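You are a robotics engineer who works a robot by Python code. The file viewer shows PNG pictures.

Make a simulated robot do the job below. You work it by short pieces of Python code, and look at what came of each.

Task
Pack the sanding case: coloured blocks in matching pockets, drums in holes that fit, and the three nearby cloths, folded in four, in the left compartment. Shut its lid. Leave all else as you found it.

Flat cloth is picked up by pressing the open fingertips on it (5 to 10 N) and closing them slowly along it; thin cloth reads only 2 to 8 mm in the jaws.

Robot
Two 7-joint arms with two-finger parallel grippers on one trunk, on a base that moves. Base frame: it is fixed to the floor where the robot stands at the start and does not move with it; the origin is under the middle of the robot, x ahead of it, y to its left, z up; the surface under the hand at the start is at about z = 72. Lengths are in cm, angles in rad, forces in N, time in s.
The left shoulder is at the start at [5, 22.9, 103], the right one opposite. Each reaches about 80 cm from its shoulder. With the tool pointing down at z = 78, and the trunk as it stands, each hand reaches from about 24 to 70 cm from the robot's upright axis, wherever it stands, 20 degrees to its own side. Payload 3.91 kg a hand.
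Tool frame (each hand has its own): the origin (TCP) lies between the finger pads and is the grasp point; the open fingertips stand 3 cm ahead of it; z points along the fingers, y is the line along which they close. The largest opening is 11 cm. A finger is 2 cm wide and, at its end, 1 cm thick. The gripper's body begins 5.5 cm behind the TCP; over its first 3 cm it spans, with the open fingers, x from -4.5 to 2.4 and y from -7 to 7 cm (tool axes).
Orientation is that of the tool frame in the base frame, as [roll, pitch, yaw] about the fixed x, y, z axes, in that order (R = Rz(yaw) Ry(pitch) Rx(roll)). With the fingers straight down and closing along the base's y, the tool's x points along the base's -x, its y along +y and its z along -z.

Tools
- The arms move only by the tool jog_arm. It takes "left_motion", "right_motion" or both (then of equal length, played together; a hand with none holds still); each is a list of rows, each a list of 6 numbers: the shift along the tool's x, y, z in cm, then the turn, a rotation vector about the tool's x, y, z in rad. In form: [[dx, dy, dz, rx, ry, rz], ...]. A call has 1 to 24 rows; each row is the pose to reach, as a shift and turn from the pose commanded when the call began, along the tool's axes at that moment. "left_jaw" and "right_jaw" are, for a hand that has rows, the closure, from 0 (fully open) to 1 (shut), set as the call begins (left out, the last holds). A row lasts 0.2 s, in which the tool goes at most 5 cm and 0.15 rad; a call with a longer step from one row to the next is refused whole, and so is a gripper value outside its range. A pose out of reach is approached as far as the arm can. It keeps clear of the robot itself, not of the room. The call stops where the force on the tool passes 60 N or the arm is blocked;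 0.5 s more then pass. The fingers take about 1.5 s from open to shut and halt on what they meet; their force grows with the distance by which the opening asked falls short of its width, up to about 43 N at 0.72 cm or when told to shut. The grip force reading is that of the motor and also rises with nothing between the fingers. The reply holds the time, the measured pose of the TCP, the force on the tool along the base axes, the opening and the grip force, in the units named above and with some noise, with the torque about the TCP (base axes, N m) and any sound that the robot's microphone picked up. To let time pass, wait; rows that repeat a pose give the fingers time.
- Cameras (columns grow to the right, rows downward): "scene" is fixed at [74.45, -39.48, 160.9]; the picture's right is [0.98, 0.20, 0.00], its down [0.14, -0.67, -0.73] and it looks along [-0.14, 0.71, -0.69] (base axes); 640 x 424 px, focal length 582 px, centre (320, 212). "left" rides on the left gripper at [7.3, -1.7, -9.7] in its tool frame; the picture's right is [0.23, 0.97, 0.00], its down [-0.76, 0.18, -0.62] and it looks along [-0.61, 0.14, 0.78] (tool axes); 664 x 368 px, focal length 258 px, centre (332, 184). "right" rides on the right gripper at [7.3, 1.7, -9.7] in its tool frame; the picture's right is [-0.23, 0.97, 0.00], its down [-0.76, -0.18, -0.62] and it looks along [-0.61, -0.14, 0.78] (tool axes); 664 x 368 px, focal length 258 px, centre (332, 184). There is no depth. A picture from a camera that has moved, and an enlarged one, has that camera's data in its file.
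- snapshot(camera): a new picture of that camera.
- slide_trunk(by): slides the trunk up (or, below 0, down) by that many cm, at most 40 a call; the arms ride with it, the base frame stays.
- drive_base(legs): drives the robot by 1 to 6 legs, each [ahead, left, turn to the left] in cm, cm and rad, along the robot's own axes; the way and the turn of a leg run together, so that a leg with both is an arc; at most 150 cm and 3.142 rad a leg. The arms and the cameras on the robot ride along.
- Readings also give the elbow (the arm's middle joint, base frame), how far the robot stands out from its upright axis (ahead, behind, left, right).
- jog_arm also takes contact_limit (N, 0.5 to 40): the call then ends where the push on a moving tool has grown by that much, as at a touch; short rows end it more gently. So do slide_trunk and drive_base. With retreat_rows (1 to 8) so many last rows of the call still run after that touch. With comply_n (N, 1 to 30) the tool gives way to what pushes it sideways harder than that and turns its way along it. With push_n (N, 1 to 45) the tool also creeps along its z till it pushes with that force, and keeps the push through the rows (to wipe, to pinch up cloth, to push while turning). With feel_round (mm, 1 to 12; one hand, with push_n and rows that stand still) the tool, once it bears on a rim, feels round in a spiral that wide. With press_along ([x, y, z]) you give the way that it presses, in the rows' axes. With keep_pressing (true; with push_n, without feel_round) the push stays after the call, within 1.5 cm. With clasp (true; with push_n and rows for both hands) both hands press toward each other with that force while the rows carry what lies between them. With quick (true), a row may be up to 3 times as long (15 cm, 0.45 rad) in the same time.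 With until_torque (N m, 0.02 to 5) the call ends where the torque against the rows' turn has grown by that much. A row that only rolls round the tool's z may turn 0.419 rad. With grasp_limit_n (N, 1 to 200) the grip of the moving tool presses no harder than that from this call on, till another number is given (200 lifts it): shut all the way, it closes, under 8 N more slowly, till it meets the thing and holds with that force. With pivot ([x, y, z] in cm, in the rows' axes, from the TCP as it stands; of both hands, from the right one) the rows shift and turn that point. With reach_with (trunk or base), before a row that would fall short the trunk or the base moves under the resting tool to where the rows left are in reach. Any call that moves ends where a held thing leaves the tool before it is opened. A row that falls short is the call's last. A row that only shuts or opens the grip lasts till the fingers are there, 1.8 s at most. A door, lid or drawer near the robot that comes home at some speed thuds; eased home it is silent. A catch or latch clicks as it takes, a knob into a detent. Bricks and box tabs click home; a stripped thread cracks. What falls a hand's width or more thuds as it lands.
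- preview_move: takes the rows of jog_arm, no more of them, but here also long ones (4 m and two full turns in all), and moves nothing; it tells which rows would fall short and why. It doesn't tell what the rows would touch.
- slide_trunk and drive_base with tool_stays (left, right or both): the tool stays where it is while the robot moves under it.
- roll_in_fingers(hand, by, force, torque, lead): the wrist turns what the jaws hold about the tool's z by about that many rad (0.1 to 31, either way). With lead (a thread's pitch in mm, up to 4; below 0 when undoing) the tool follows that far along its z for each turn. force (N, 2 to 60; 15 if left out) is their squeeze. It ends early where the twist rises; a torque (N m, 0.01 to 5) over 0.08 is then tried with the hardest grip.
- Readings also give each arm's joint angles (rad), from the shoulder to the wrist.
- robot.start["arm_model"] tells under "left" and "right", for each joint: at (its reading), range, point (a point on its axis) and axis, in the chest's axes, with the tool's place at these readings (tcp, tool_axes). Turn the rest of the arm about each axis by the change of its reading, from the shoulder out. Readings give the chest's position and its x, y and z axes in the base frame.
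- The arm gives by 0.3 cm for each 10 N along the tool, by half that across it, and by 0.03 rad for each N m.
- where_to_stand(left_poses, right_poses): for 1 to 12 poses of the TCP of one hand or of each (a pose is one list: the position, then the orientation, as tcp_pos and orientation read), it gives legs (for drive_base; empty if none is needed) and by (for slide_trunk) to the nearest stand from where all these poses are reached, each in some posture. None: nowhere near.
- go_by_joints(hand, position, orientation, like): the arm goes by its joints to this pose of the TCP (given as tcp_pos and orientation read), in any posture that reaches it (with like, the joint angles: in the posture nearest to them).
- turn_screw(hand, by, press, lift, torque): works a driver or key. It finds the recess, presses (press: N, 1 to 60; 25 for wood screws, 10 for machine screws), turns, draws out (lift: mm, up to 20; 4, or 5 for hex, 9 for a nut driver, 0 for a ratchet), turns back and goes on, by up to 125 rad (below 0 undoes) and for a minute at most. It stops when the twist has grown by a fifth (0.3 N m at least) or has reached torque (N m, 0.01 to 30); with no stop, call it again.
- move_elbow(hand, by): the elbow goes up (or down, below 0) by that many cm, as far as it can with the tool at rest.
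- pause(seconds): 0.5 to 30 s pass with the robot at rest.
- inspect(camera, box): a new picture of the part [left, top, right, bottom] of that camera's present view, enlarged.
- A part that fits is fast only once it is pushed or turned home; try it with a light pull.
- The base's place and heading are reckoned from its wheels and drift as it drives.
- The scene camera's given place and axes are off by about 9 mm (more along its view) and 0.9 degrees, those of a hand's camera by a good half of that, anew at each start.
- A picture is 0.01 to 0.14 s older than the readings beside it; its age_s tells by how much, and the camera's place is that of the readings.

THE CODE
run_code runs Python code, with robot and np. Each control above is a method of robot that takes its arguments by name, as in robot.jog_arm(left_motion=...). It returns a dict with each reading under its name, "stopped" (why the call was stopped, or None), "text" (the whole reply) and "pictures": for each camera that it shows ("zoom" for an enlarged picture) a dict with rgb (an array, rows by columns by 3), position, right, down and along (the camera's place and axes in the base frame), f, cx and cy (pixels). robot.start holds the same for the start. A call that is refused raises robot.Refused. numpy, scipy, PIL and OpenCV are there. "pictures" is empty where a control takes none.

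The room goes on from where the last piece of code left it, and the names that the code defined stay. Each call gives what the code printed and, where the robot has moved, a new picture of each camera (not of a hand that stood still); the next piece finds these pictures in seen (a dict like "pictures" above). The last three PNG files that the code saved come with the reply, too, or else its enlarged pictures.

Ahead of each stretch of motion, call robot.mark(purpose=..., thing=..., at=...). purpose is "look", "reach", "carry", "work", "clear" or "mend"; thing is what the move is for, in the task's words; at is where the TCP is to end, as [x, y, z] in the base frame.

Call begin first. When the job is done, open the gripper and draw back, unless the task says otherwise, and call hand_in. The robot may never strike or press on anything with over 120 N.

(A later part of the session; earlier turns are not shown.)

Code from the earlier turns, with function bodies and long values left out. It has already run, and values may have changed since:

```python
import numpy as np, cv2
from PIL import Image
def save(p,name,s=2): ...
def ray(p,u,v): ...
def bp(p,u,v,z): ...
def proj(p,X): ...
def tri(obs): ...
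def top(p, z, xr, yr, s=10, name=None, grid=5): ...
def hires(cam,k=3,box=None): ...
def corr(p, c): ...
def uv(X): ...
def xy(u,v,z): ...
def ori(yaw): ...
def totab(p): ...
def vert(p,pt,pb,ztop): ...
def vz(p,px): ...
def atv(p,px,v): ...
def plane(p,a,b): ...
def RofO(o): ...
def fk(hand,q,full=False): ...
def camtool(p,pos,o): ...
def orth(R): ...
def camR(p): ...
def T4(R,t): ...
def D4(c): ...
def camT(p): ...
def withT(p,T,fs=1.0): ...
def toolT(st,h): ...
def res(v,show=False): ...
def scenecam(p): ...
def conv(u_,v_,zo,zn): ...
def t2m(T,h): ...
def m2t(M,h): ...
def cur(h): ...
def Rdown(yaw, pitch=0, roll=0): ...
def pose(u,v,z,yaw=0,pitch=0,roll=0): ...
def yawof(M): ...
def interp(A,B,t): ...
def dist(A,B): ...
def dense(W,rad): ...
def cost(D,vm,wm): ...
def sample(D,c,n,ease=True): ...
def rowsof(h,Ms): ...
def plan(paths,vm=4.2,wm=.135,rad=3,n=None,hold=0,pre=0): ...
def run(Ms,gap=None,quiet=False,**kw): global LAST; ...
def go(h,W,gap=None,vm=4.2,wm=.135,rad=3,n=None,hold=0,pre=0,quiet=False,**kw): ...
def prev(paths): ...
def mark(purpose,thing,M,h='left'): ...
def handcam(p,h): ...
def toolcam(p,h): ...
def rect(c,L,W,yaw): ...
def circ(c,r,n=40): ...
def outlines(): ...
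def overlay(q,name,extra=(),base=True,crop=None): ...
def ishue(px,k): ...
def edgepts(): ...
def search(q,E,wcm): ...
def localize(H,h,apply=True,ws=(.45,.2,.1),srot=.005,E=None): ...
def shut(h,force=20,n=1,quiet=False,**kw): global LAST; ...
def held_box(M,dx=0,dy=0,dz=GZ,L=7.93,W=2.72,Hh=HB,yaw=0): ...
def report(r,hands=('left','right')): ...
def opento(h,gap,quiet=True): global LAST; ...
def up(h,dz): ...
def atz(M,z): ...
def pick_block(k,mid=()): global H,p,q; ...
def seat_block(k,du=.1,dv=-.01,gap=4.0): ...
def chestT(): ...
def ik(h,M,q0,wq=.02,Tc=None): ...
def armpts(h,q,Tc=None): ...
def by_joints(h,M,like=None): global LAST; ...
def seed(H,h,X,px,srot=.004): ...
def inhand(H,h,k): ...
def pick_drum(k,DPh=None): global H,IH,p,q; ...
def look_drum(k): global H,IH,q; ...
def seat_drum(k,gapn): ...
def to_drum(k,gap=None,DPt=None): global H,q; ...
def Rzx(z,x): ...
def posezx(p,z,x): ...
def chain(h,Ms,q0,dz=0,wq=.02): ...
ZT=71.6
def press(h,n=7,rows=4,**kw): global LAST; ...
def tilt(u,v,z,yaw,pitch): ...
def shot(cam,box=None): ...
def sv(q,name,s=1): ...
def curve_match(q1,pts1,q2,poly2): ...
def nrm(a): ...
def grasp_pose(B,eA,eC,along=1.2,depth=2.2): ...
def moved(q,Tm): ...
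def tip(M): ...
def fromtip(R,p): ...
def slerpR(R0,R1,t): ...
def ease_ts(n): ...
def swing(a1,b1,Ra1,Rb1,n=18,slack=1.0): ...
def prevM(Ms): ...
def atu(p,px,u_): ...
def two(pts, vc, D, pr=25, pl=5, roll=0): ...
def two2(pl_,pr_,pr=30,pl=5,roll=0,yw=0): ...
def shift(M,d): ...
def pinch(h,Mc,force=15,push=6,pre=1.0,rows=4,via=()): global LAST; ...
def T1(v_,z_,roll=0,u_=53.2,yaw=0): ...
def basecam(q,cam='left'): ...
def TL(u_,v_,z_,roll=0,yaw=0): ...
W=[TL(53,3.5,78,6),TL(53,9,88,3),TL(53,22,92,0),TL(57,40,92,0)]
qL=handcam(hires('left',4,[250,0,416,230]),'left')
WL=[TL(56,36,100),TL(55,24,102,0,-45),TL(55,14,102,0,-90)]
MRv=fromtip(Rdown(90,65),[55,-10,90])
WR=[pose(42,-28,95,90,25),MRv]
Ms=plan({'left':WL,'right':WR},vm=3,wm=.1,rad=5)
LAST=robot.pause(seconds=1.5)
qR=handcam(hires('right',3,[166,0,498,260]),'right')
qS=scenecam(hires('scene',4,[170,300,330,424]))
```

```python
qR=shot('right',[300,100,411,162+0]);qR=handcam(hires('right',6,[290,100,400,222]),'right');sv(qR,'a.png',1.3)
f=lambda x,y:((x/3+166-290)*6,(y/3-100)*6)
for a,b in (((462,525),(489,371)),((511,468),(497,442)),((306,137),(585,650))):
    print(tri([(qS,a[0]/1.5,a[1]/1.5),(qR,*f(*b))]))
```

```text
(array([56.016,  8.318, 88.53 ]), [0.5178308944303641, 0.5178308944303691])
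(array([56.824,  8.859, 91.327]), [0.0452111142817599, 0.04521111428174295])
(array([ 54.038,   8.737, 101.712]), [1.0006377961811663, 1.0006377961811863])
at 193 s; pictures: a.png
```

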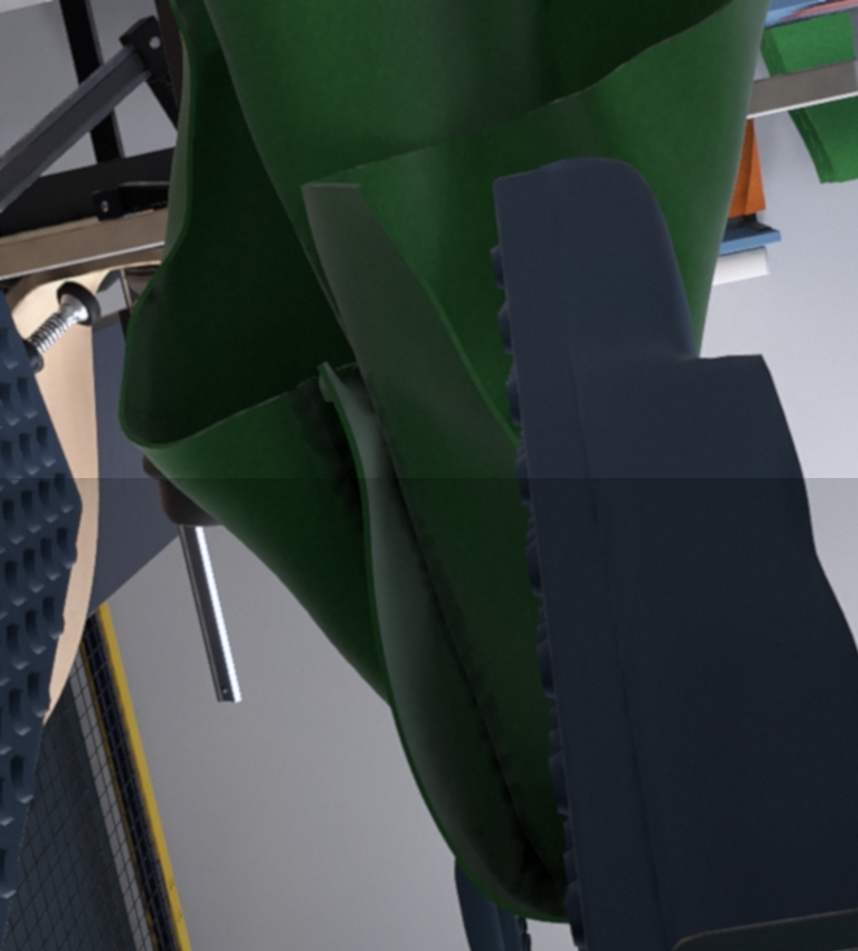

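```python
s_=lambda L,k:[(x/k,y/k) for x,y in L]
print(tri([(qS,462/1.5,525/1.5),(qR,360/1.3,184/1.3)]))
print('near edge');curve_match(qR,s_([(400,248),(440,310),(480,385),(515,435)],1.3),qS,s_([(462,525),(420,435),(380,340),(345,268),(322,200),(306,137)],1.5))
print('low edge');curve_match(qS,s_([(495,506),(530,487),(570,447),(600,405)],1.5),qR,s_([(360,184),(303,185),(315,260),(350,345),(400,440)],1.3))
print('other flap');curve_match(qS,s_([(511,468),(485,410),(475,340),(440,265),(380,200)],1.5),qR,s_([(322,365),(350,420),(368,500),(375,620),(400,740),(450,850),(510,910),(570,920)],1.3))
```

```text
(array([55.559,  8.432, 88.545]), [0.0788702695749606, 0.07887026957495522])
near edge
(307.6923076923077, 190.76923076923077) [298. 329.] [55.2  8.5 89.6] 0.02
(338.46153846153845, 238.46153846153845) [287. 304.] [54.8  8.6 90.7] 0.01
(369.2307692307692, 296.15384615384613) [274. 277.] [54.4  8.7 92.1] 0.01
(396.15384615384613, 334.6153846153846) [264. 253.] [54.   8.9 93. ] 0.0
low edge
(330.0, 337.3333333333333) [253. 227.] [56.5  8.5 90.1] 0.0
(353.3333333333333, 324.6666666666667) [248. 142.] [56.4 10.  88.4] 0.0
(380.0, 298.0) [239. 142.] [56.7 11.3 88.3] 0.0
(400.0, 270.0) [237. 164.] [57.  12.4 88.8] 0.0
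other flap
(340.6666666666667, 312.0) [253. 291.] [56.8  8.8 91.5] 0.0
(323.3333333333333, 273.3333333333333) [286. 432.] [56.7  8.3 94.6] 0.0
(316.6666666666667, 226.66666666666666) [308. 569.] [56.9  8.2 97.6] 0.01
(293.3333333333333, 176.66666666666666) [357. 665.] [ 56.3   8.2 100. ] 0.01
(253.33333333333334, 133.33333333333334) [427. 706.] [ 54.9   8.4 101.3] 0.0
at 193 s; pictures: none, as the robot has not moved
```

```python
B=np.array([55.56,8.43,88.55]);eA=nrm([-.33,.1,.94]);eC=nrm([.45,.89,0]);Mg=grasp_pose(B,eA,eC,along=.75,depth=2.2);Mpre=Mg@D4([0,0,-4.2,0,0,0])
W=[Mg@D4([0,0,-9,0,0,0]),Mpre];chain('right',W+[Mg],LAST['right_joint angles']);prev({'right':W+[Mg]})
mark('mend','green cloth',Mg,'right')
go('right',W,vm=2.8,wm=.11,rad=2.5,gap=2.6);print(LAST['right_elbow'])
def cornerlines(B,eA,eC): return [np.array([B,B+eA*4]),np.array([B,B+eC*4])]
qR2=shot('right',[221,40,443,163]);overlay(qR2,'a.png',cornerlines(B,eA,eC),base=False)
qS2=shot('scene',[190,340,317,424]);overlay(qS2,'b.png',cornerlines(B,eA,eC),base=False)
```

```text
[51. -0. 89.] q [ 0.63  0.71 -1.01  1.7   2.55 -0.62 -2.01] err 0.00 elbow [ 15. -30.  92.]
   [53.  4. 89.] q [ 0.69  0.6  -1.08  1.65  2.5  -0.54 -1.98] err 0.00 elbow [ 18. -28.  91.]
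   [55.  8. 89.] q [ 0.74  0.49 -1.13  1.58  2.47 -0.48 -1.96] err 0.00 elbow [ 21. -25.  91.]
every row is in reach
right pos [53.13  4.15 89.31] yaw 62.9 z [0.456 0.89  0.001] F [-1.1, 0.8, -0.4] gap 2.73 grip 0.1 q [ 0.66  0.58 -1.03  1.65  2.43 -0.55 -1.93]
   | time_s: 195.7
[11.79, -30.5, 90.71]
at 196 s; pictures: scene, right, a.png, b.png
```

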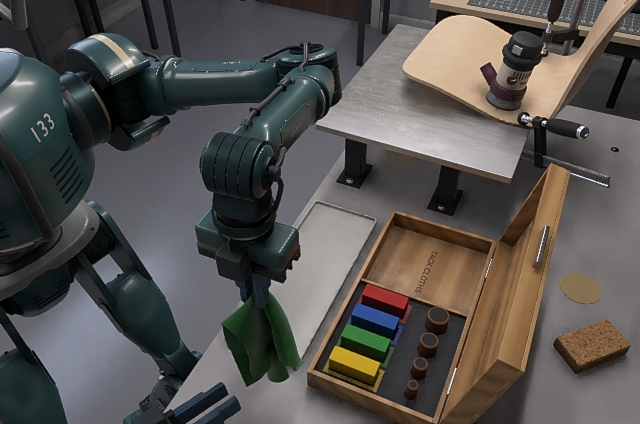

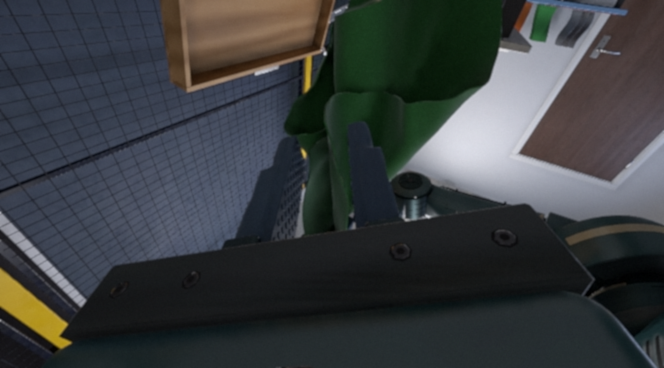

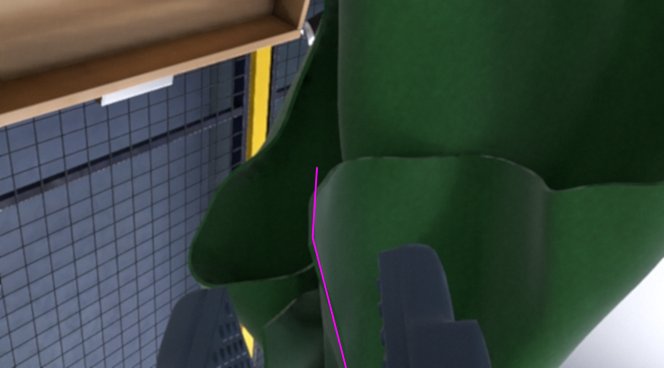

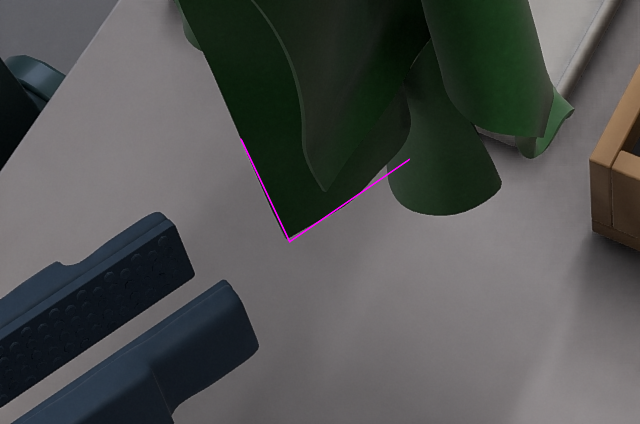

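```python
go('right',[Mg],vm=1.8,quiet=True)
qS2=shot('scene',[190,340,317,424]);sv(qS2,'b.png')
shut('right',18)
qS2=shot('scene',[190,340,317,424]);sv(qS2,'c.png');qR2=shot('right',[249,90,415,182]);sv(qR2,'a.png')
```

```text
right pos [55.04  7.76 89.26] yaw 63.5 z [0.446 0.895 0.002] F [-1.0, 0.6, -0.5] gap 0.18 grip 17.4 q [ 0.7   0.47 -1.07  1.58  2.38 -0.52 -1.9 ]
   | time_s: 199.0
at 199 s; pictures: scene, right, b.png, c.png, a.png
```

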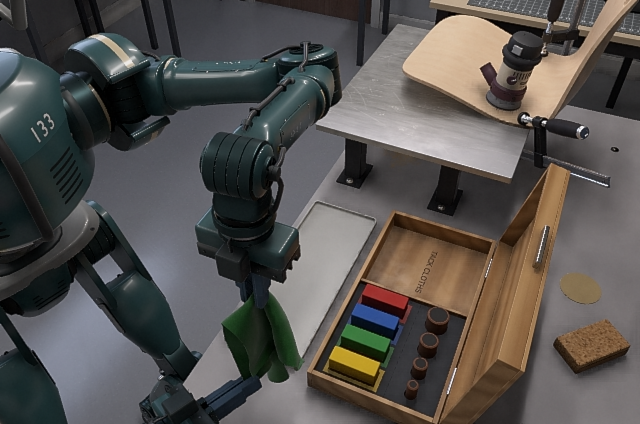

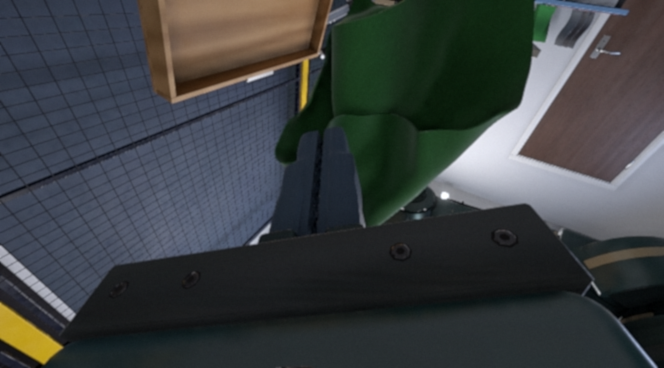

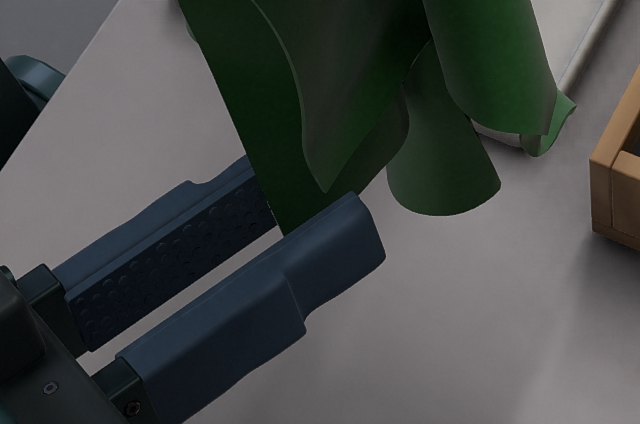

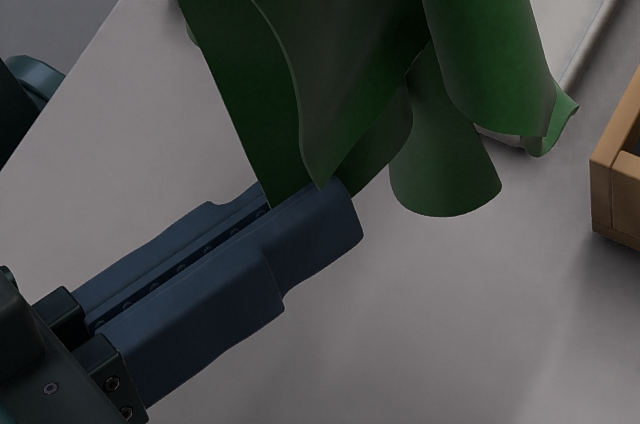

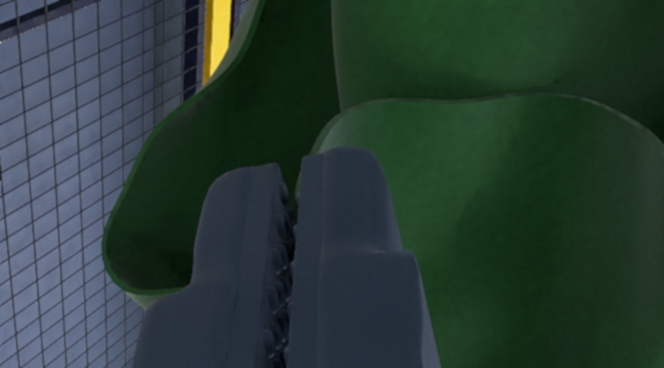

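```python
Ms=swing([54,1,109.5],[55,13.5,107],Rdown(90,15),Rdown(-90,25),n=13,slack=0.3);prevM(Ms)
mark('mend','green cloth',Ms['right'][-1],'right')
r=run(Ms)
W={'left':[fromtip(Rdown(-90,35),[55,19,108]),pose(54,28,98,-90,50)],'right':[fromtip(Rdown(90,0),[53,0,112])]}
Ms=plan(W,vm=2.6,wm=.1,pre=1);prevM(Ms)
r=run(Ms,gap={'left':4.0});print(LAST['right_elbow'])
LAST=robot.pause(seconds=2)
qL=handcam(hires('left',4,[249,40,415,270]),'left');sv(qL,'a.png');qS=scenecam(hires('scene',4,[100,290,300,424]));sv(qS,'b.png',1.3)
```

```text
every row is in reach
right pos [ 53.94   0.21 112.37] yaw 89.6 z [ 0.001  0.258 -0.966] F [-0.8, 0.8, -0.5] gap 0.18 grip 17.8 q [ 2.06  0.29 -1.71  1.28  2.22 -1.55 -0.88]
left pos [ 55.08  14.76 109.71] yaw -90.5 z [-0.004 -0.423 -0.906] F [-1.4, -0.5, -0.5] gap 0.99 grip 6.4 q [ 1.7   0.78 -1.24  1.78  1.87 -1.55 -0.2 ]
   | time_s: 202.1
every row is in reach
left pos [54.02 28.05 97.98] yaw -90.0 z [-0.    -0.769 -0.64 ] F [-1.6, -0.1, -0.1] gap 3.98 grip 0.0 q [ 1.15  1.47 -1.16  2.06  2.18 -0.96 -0.9 ]
right pos [ 52.97  -0.02 115.05] yaw 90.2 z [ 0.002  0.    -1.   ] F [-0.8, 0.5, -0.7] gap 0.18 grip 17.5 q [ 2.19  0.18 -1.77  1.23  2.17 -1.7  -0.86]
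   | time_s: 205.1
[24.62, -24.11, 128.81]
at 209 s; pictures: scene, right, left, a.png, b.png
```

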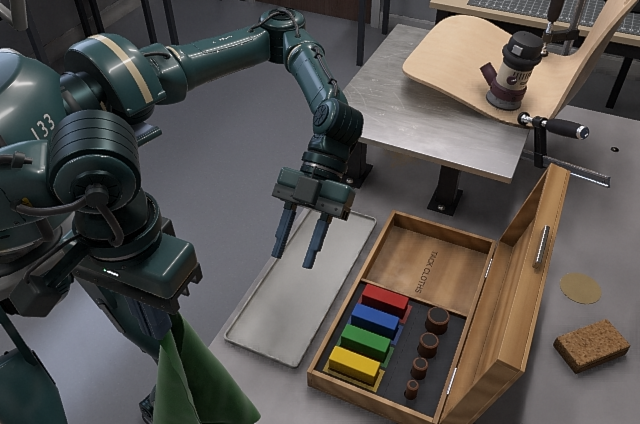

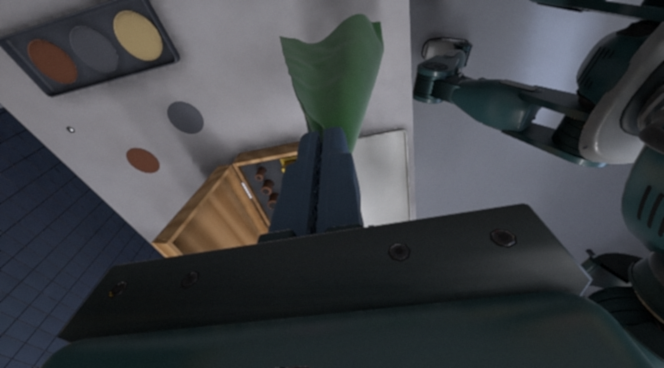

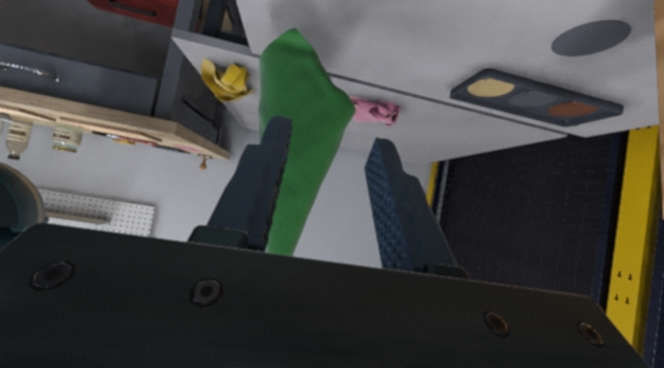

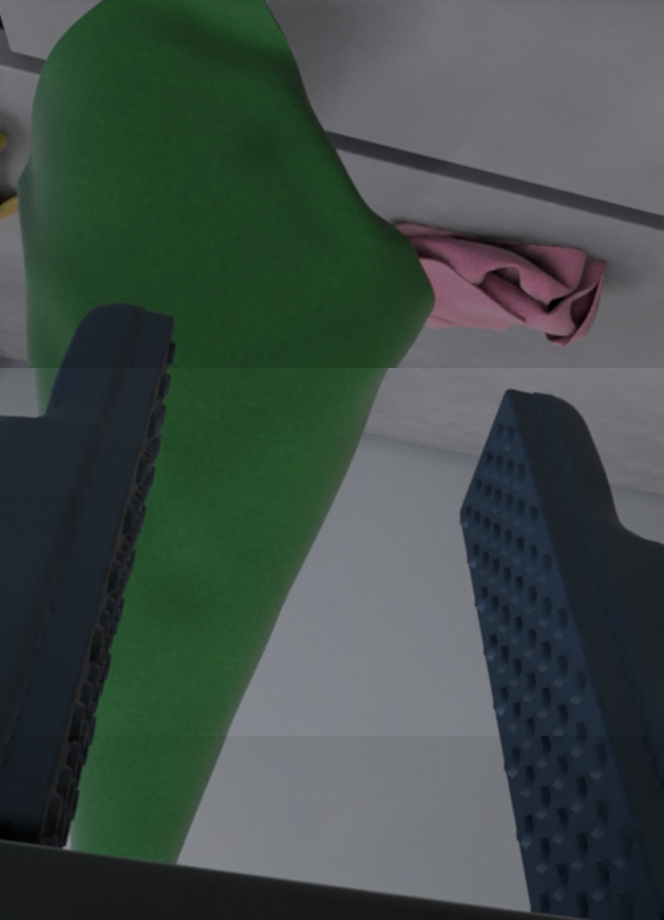

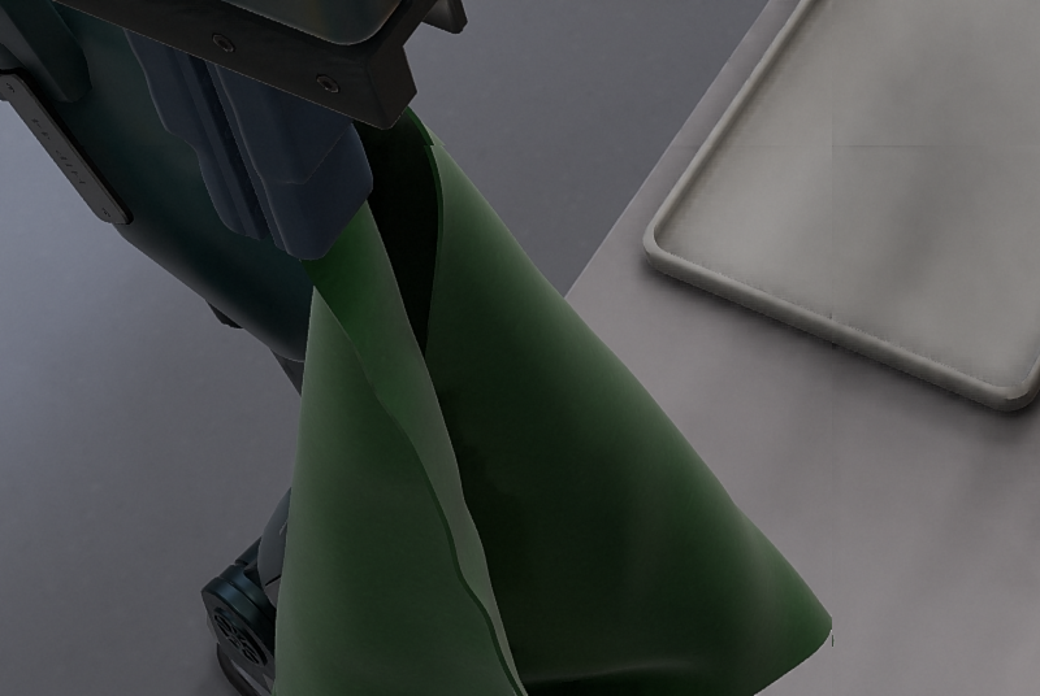

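```python
qR=handcam(hires('right',6,[265,0,398,140]),'right');sv(qR,'a.png',1.2)
qS=scenecam(hires('scene',6,[150,300,280,424]));sv(qS,'b.png',1.2)
for p_ in ((279,37),(310,42),(355,15),(380,22)):
    print(p_,[np.round(bp(qR,(p_[0]-265)*6,p_[1]*6,z_),1) for z_ in (88,90)])
```

```text
(279, 37) [array([58.8, -3. , 88. ]), array([58.4, -3.2, 90. ])]
(310, 42) [array([55.2, -1.6, 88. ]), array([55. , -1.9, 90. ])]
(355, 15) [array([49.2, -3.1, 88. ]), array([49.3, -3.3, 90. ])]
(380, 22) [array([46.4, -1.7, 88. ]), array([46.6, -2. , 90. ])]
at 211 s; pictures: a.png, b.png
```

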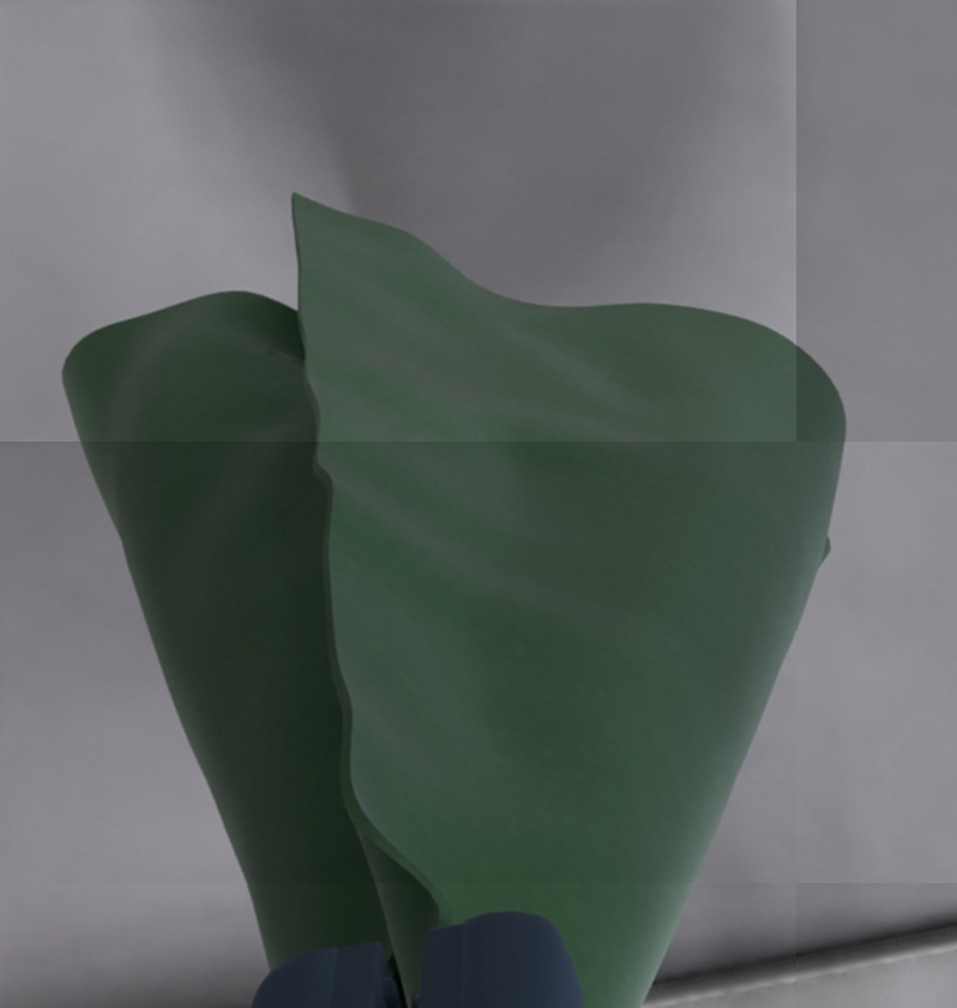

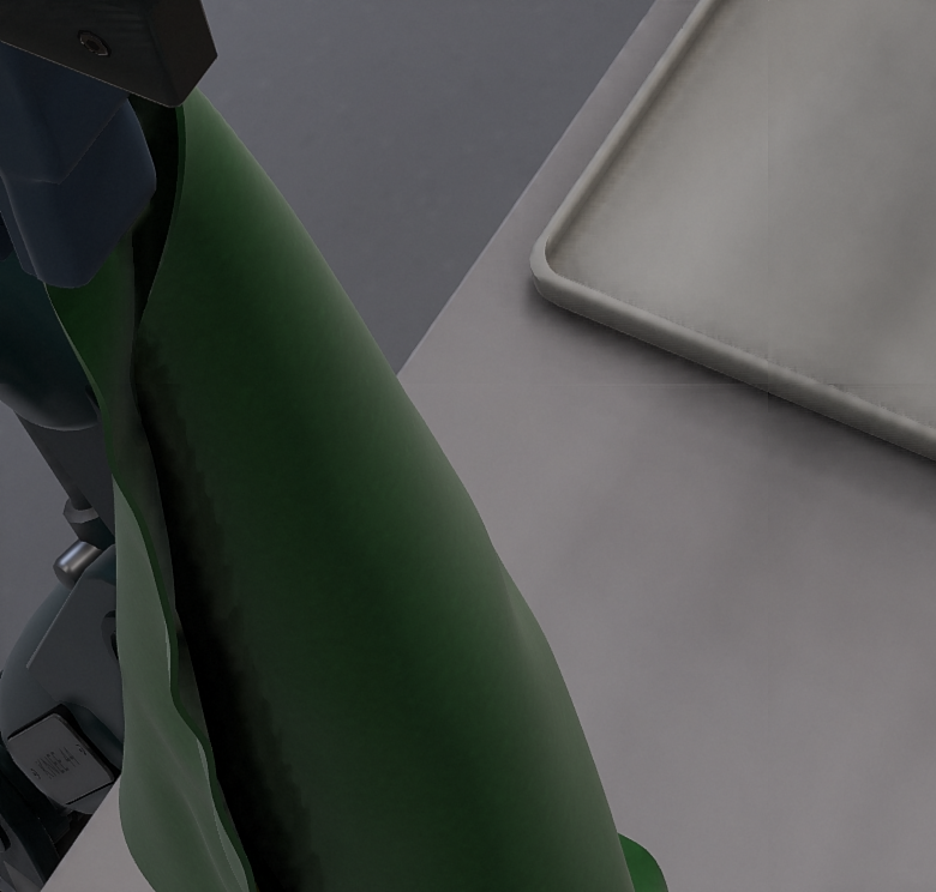

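```python
qR0=shot('right',[265,0,398,74]);MR0=cur('right')
W={'right':[fromtip(Rdown(178,0),[52,1,112])],'left':[fromtip(Rdown(-90,70),[57,19,92.5])]}
Ms=plan(W,vm=2.6,wm=.08);print(len(Ms['right']));prevM(Ms)
mark('mend','green cloth',W['left'][0])
r=run(Ms);print(LAST['left_elbow'])
LAST=robot.pause(seconds=3)
qL=handcam(hires('left',3,[221,0,442,245]),'left');qR=shot('right',[232,0,432,111]);qS=shot('scene',[120,290,322,424])
sv(qL,'a.png',1.2);sv(qR,'b.png',1.3);sv(qS,'c.png',1.4)
```

```text
21
every row is in reach
right pos [ 52.04   0.98 115.04] yaw 177.8 z [-0.004  0.002 -1.   ] F [-1.2, 0.7, -0.8] gap 0.18 grip 17.9 q [ 2.06  0.19 -1.54  1.27  2.01 -1.82 -2.28]
left pos [56.95 21.82 93.48] yaw -89.9 z [ 0.003 -0.939 -0.345] F [-1.6, -0.6, -0.3] gap 3.98 grip 0.0 q [ 0.96  1.27 -1.22  1.88  2.54 -0.67 -1.39]
   | time_s: 215.7
[49.11, 52.28, 105.61]
at 219 s; pictures: scene, right, left, a.png, b.png, c.png
```

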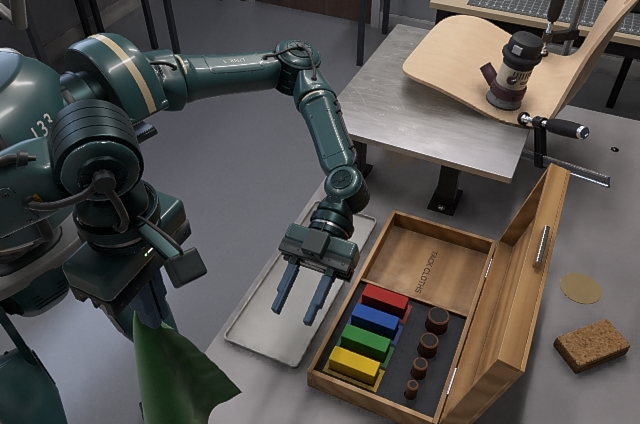

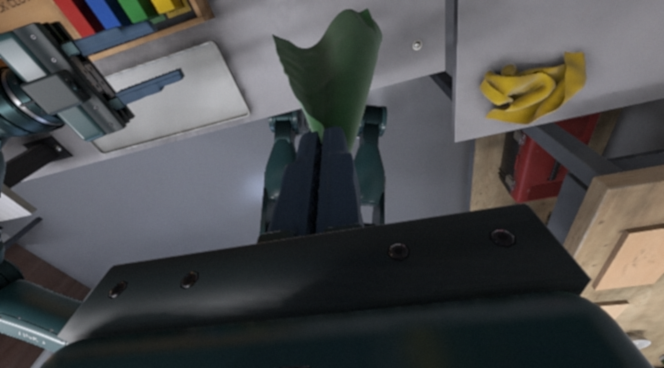

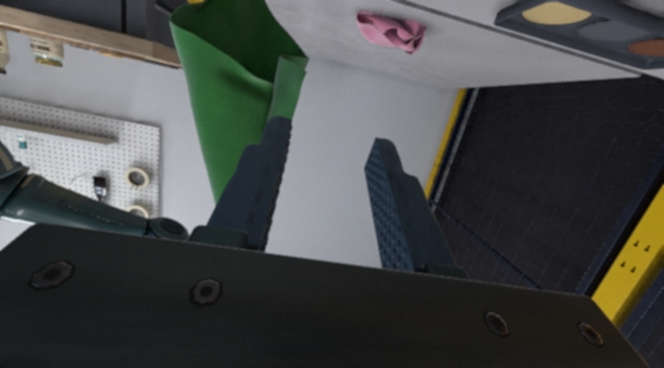

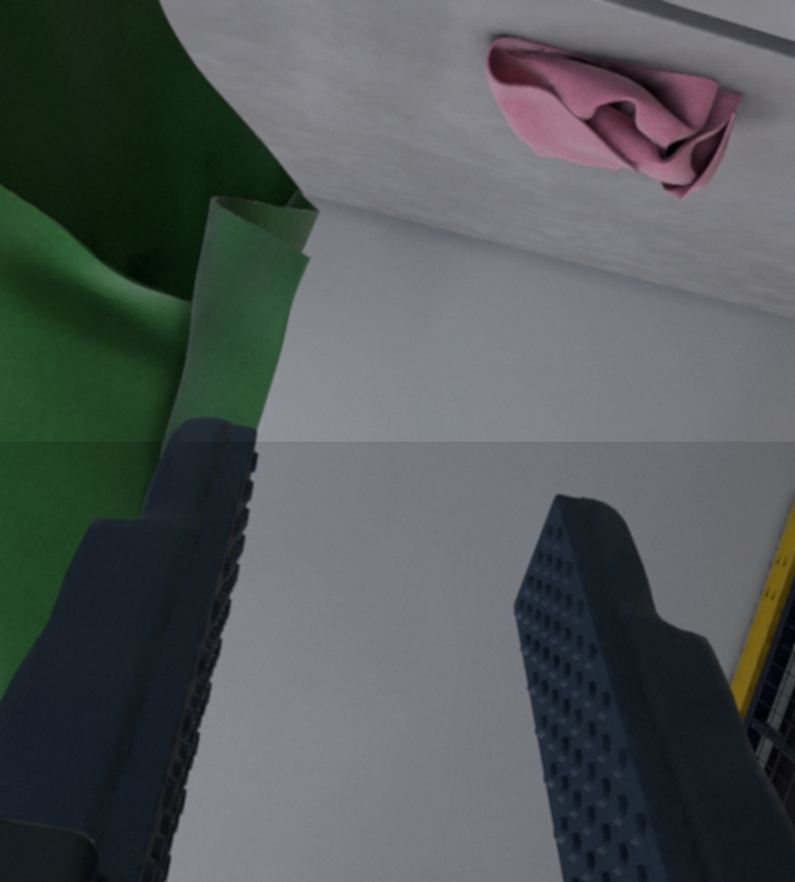

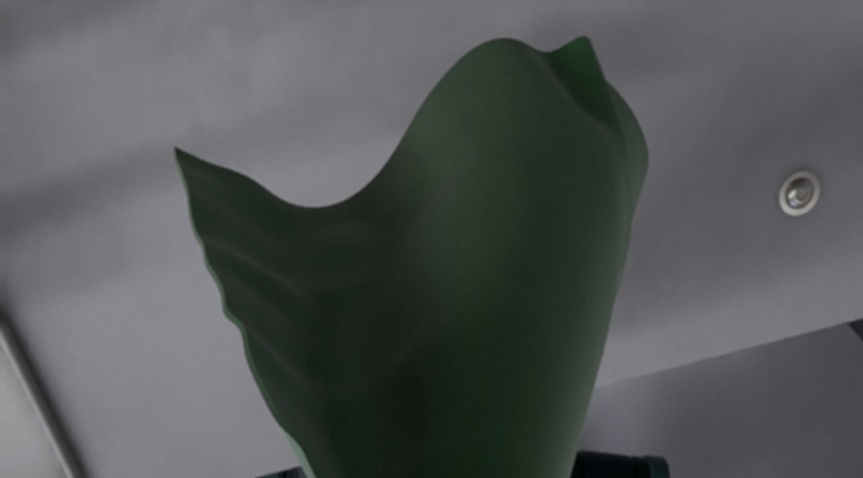

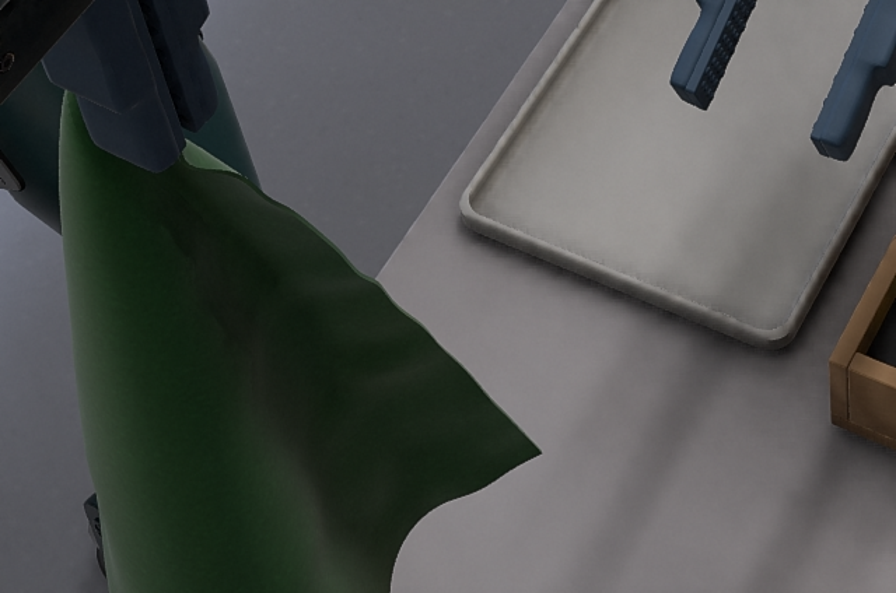

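```python
Bd,e=tri([(qL,310/1.2,258/1.2),(qR,174/1.3,147/1.3),(qS,542/1.4,453/1.4)]);print(Bd,e)
print(tri([(qL,310/1.2,258/1.2),(qS,542/1.4,453/1.4)]))
print('low edge');curve_match(qS,s_([(510,470),(480,488),(440,504),(410,528)],1.4),qL,s_([(310,258),(270,235),(235,213),(212,198),(260,203),(318,210)],1.2))
print('up edge');curve_match(qS,s_([(510,415),(470,372),(420,322),(375,278)],1.4),qL,s_([(310,258),(292,310),(275,370),(258,428)],1.2))
def green_mask(im,k='green'): return ishue2(im,k)
def ishue2(im,k):
    hsv=cv2.cvtColor(np.asarray(im,np.uint8),cv2.COLOR_RGB2HSV);h=hsv[...,0].astype(int);s=hsv[...,1]
    return {'green':(abs(h-62)<22)&(s>45),'yellow':(abs(h-23)<6)&(s>130),'pink':(abs(h-168)<9)&(s>50)}[k]
for i in range(6):
    r=robot.inspect(camera='scene',box=[120,290,322,424]);m=ishue2(r['pictures']['zoom']['rgb'],'green');m[:200]=0;m=cv2.morphologyEx(m.astype(np.uint8),cv2.MORPH_OPEN,np.ones((2,2)));m[:,560:]=0;ys,xs=np.nonzero(m);j=np.argmax(xs);print(r.get('time_s'),xs[j],ys[j])
```

```text
[55.323  7.409 88.549] [0.3421608381761306, 0.42908532847355746, 0.15094829971351387]
(array([55.095,  7.588, 88.515]), [0.1179475492790899, 0.11794754927908027])
low edge
(364.28571428571433, 335.7142857142857) [246. 208.] [54.6  6.7 88.4] 0.0
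(342.8571428571429, 348.5714285714286) [222. 170.] [53.7  6.2 87.5] 0.0
(314.2857142857143, 360.0) [196. 167.] [52.8  5.2 87.5] 0.0
(292.8571428571429, 377.14285714285717) [186. 171.] [52.4  4.2 87.5] 0.0
up edge
(364.28571428571433, 296.42857142857144) [232. 300.] [54.6  7.2 91. ] 0.0
(335.7142857142857, 265.7142857142857) [215. 357.] [54.   6.9 92.9] 0.43
(300.0, 230.00000000000003) [215. 357.] [53.1  7.3 93.4] 1.46
(267.8571428571429, 198.57142857142858) [215. 357.] [52.3  7.5 93.8] 2.39
None 386 324
None 386 323
None 386 323
None 386 323
None 386 323
None 386 323
at 219 s; pictures: 615_zoom.png, 616_zoom.png, 617_zoom.png
```

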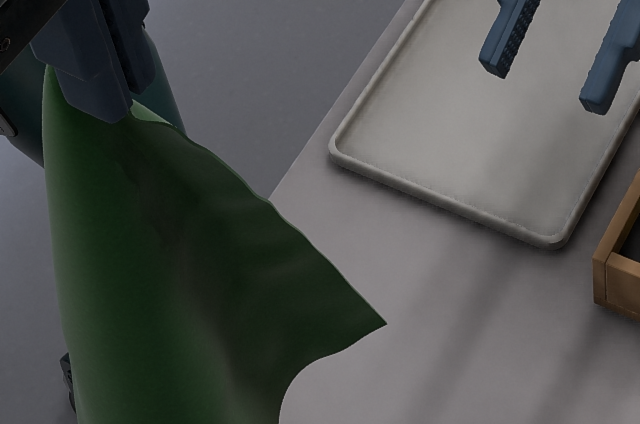

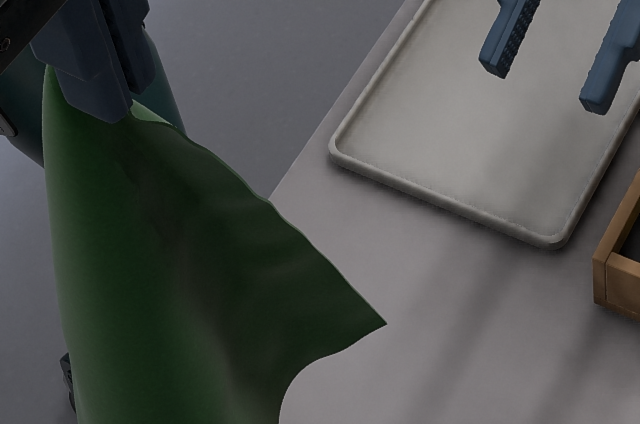

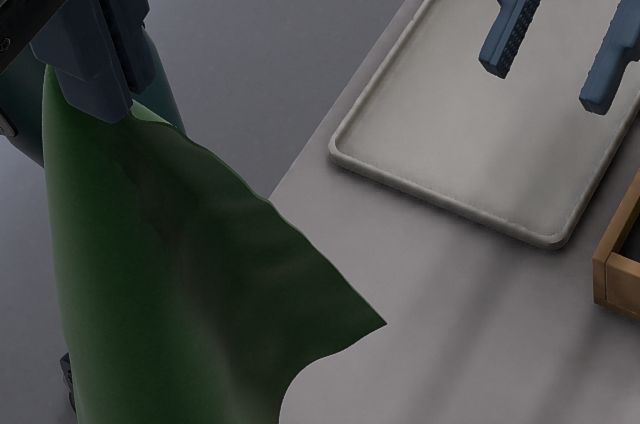

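```python
B=np.array([55.1,7.55,88.5]);eA=nrm([-.19,-.2,.96]);eC=nrm([-.55,-.78,-.27]);Mg=grasp_pose(B,eA,eC,along=1.2,depth=2.1);Mpre=Mg@D4([0,0,-4.3,0,0,0])
W=[Mg@D4([0,0,-9,0,0,0]),Mpre];chain('left',W+[Mg],LAST['left_joint angles']);prev({'left':W+[Mg]})
mark('mend','green cloth',Mg)
go('left',W,vm=2.6,wm=.11,rad=2.5,gap=3.4);print(LAST['left_elbow'])
qL2=shot('left',[221,40,443,163]);overlay(qL2,'a.png',cornerlines(B,eA,eC),base=False)
qS2=shot('scene',[190,340,317,424]);overlay(qS2,'b.png',cornerlines(B,eA,eC),base=False)
```

```text
[60. 15. 92.] q [ 1.14  0.7  -1.26  1.13  2.57 -1.47 -1.69] err 0.00 elbow [ 47.  47. 102.]
   [58. 11. 91.] q [ 1.11  0.67 -1.27  1.23  2.55 -1.34 -1.66] err 0.00 elbow [ 47.  47. 100.]
   [55.  8. 90.] q [ 1.09  0.63 -1.29  1.29  2.52 -1.24 -1.64] err 0.00 elbow [ 47.  45. 100.]
every row is in reach
left pos [57.8  11.38 91.12] yaw -125.9 z [-0.556 -0.786 -0.271] F [-2.2, -0.3, 0.0] gap 3.54 grip 0.1 q [ 1.07  0.66 -1.2   1.23  2.49 -1.36 -1.63]
   | time_s: 221.1
[55.2, 35.71, 99.59]
at 221 s; pictures: scene, left, a.png, b.png
```

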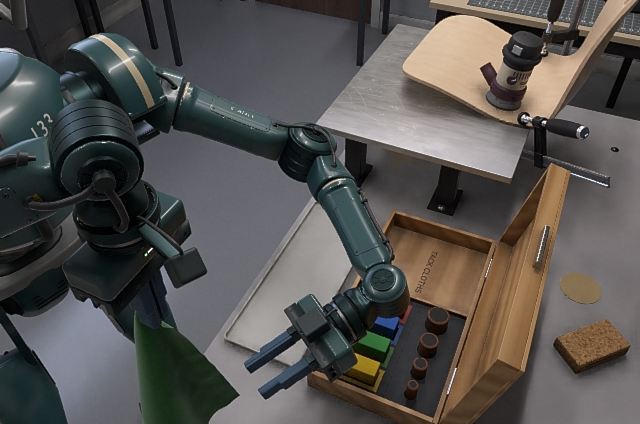

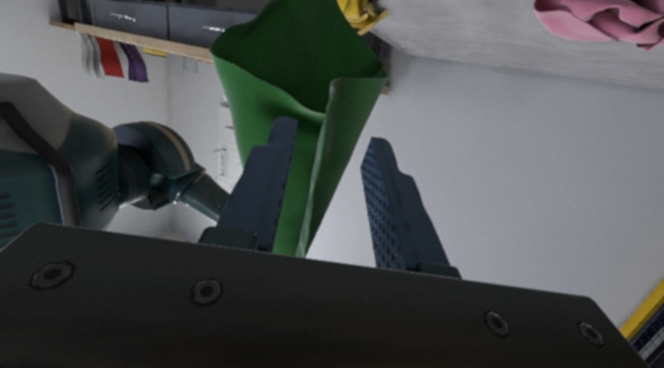

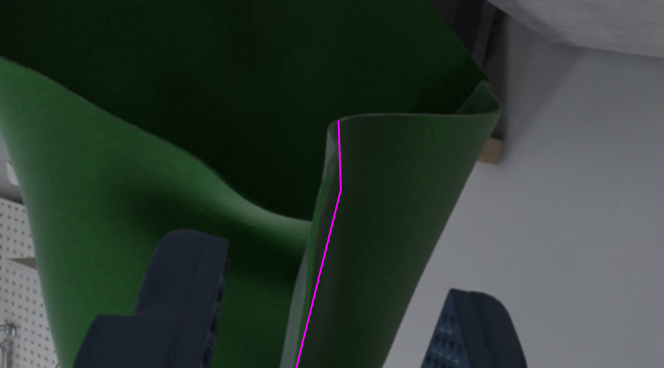

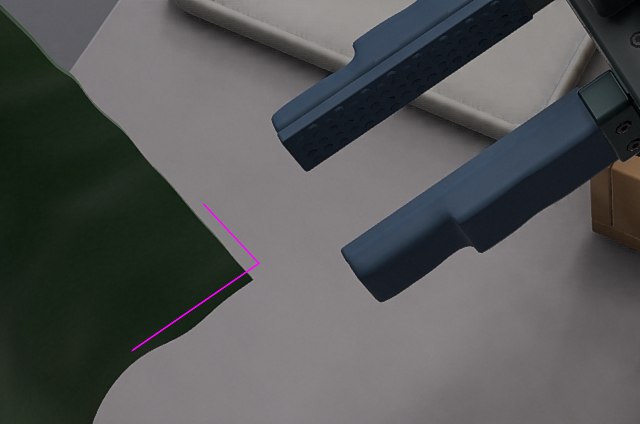

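```python
go('left',[Mg@D4([0,-.2,.3,0,0,0])],vm=1.8,quiet=True)
shut('left',18)
qS2=shot('scene',[190,340,317,424]);sv(qS2,'c.png');qL2=shot('left',[249,90,415,182]);sv(qL2,'a.png')
print(np.linalg.norm(tip(cur('left'))-tip(cur('right'))))
```

```text
left pos [55.03  7.87 89.86] yaw -125.8 z [-0.554 -0.787 -0.272] F [-1.8, -0.4, 0.3] gap 0.18 grip 26.8 q [ 1.03  0.62 -1.2   1.31  2.45 -1.26 -1.6 ]
   | time_s: 224.3
23.467086975337878
at 225 s; pictures: scene, left, c.png, a.png
```

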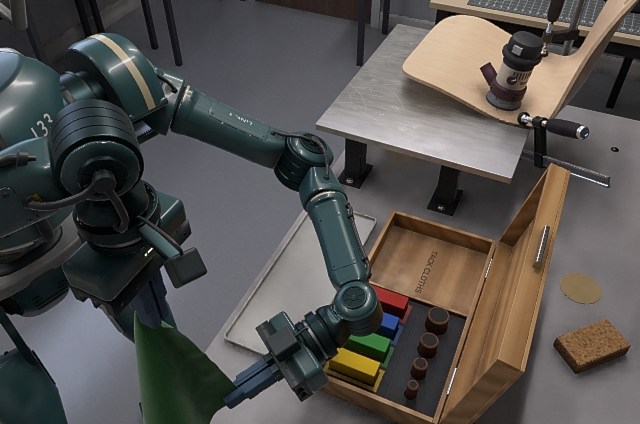

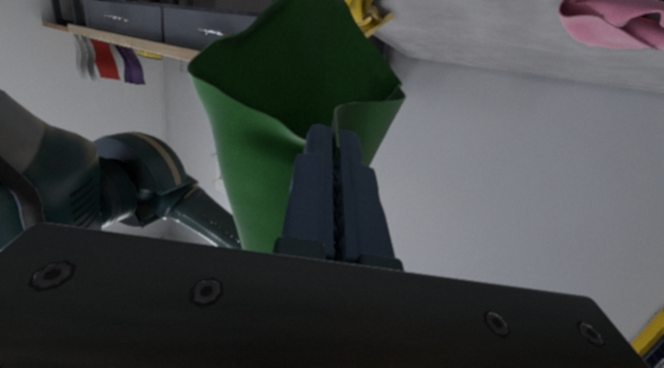

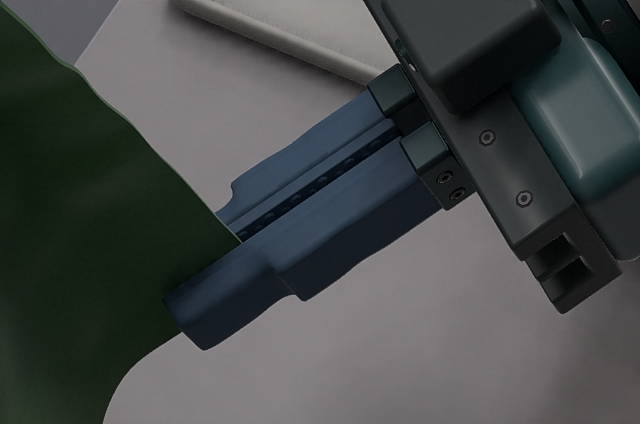

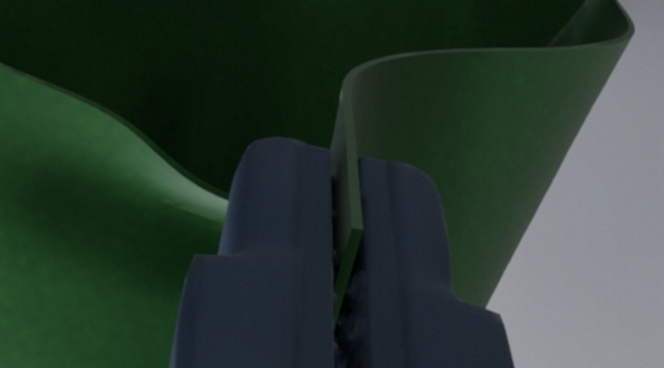

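```python
RR=Rdown(180,-35,-35)
Ms=swing([60,-7.6,101],[60,15.2,99.8],RR,Rdown(-90,5),n=20,slack=1.2);prevM(Ms)
mark('work','green cloth',Ms['left'][-1])
r=run(Ms);print(LAST['left_elbow'],LAST['right_elbow'])
qS=shot('scene',[170,283,383,424]);sv(qS,'a.png',1.5)
```

```text
every row is in reach
right pos [ 58.63  -9.35 103.04] yaw -158.1 z [ 0.468  0.574 -0.672] F [-1.1, 1.3, -0.7] gap 0.18 grip 17.6 q [ 1.53  0.76 -1.38  1.6   1.87 -0.97 -2.89]
left pos [ 60.02  15.47 102.74] yaw -89.7 z [-0.007 -0.086 -0.996] F [-1.4, -1.1, -0.7] gap 0.21 grip 17.1 q [ 1.81  0.61 -1.58  1.55  1.8  -1.63 -0.31]
   | time_s: 230.2
[57.21, 33.1, 117.49] [15.4, -37.49, 110.81]
at 230 s; pictures: scene, right, left, a.png
```

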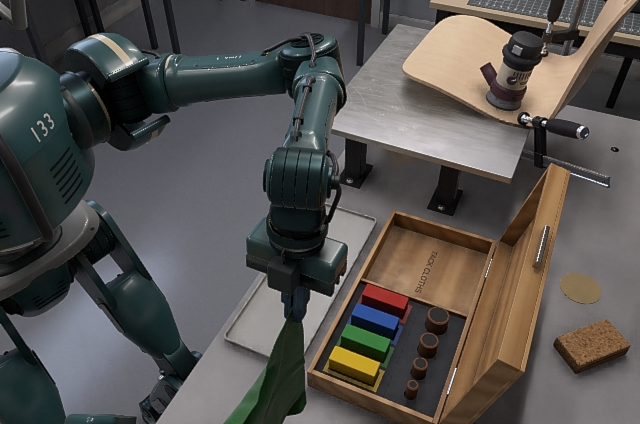

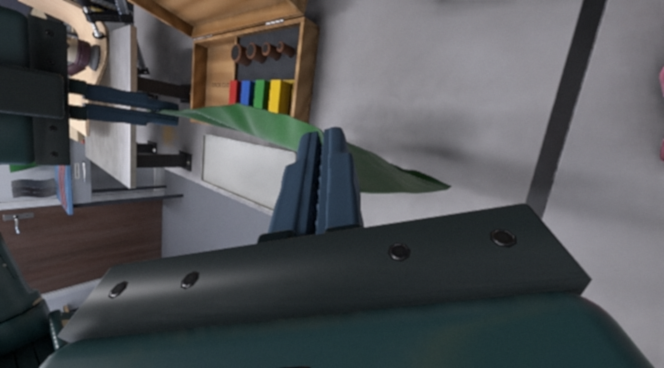

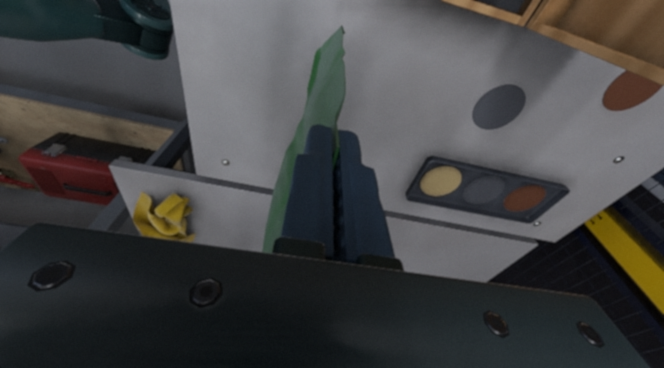

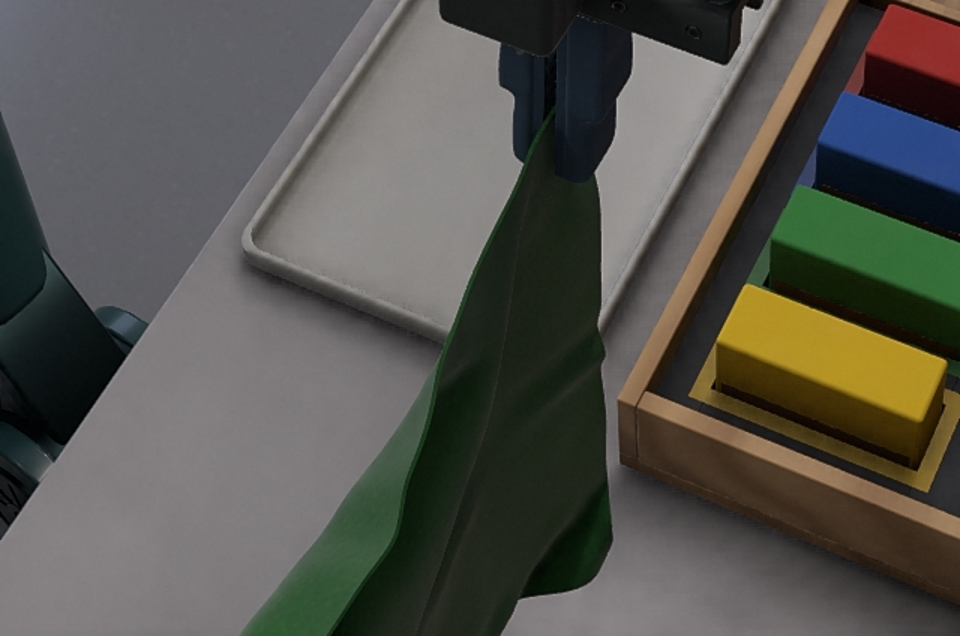

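```python
pts=[(59.8,96.4),(55,94.0),(43.5,84.2)]
Rs=[RR,Rdown(180,-32,-34),Rdown(180,-20,-30)]
W={'left':[fromtip(Rdown(-90,5),[u_,15.4,z_]) for u_,z_ in pts],'right':[fromtip(R_,[u_,-7.9,z_+1.3]) for (u_,z_),R_ in zip(pts,Rs)]}
Ms=plan(W,vm=1.7,rad=2);prevM(Ms);mark('work','green cloth',W['left'][-1])
r=run(Ms)
def views(name='c.png',xr=(38,70),yr=(-16,24),z=None,k=2):
    global qL,qR
    qL=handcam(hires('left',k),'left');qR=handcam(hires('right',k),'right');z=ZT+.2 if z is None else z
    t1=top(qL,z,xr,yr,16,None,2);t2=top(qR,z,xr,yr,16,None,2);Image.fromarray(np.hstack([t1,t2])).save(name)
views()
```

```text
every row is in reach
left pos [43.51 15.72 87.1 ] yaw -89.9 z [ 0.007 -0.093 -0.996] F [-1.2, -0.6, -0.6] gap 0.21 grip 17.5 q [ 1.59  0.68 -1.78  2.2   1.44 -1.32  0.26]
right pos [42.66 -9.37 87.86] yaw -168.4 z [ 0.302  0.498 -0.813] F [-0.9, 1.1, -0.8] gap 0.18 grip 17.7 q [ 1.38  1.08 -1.62  2.11  1.61 -0.84 -2.61]
   | time_s: 235.2
at 235 s; pictures: scene, right, left, c.png
```

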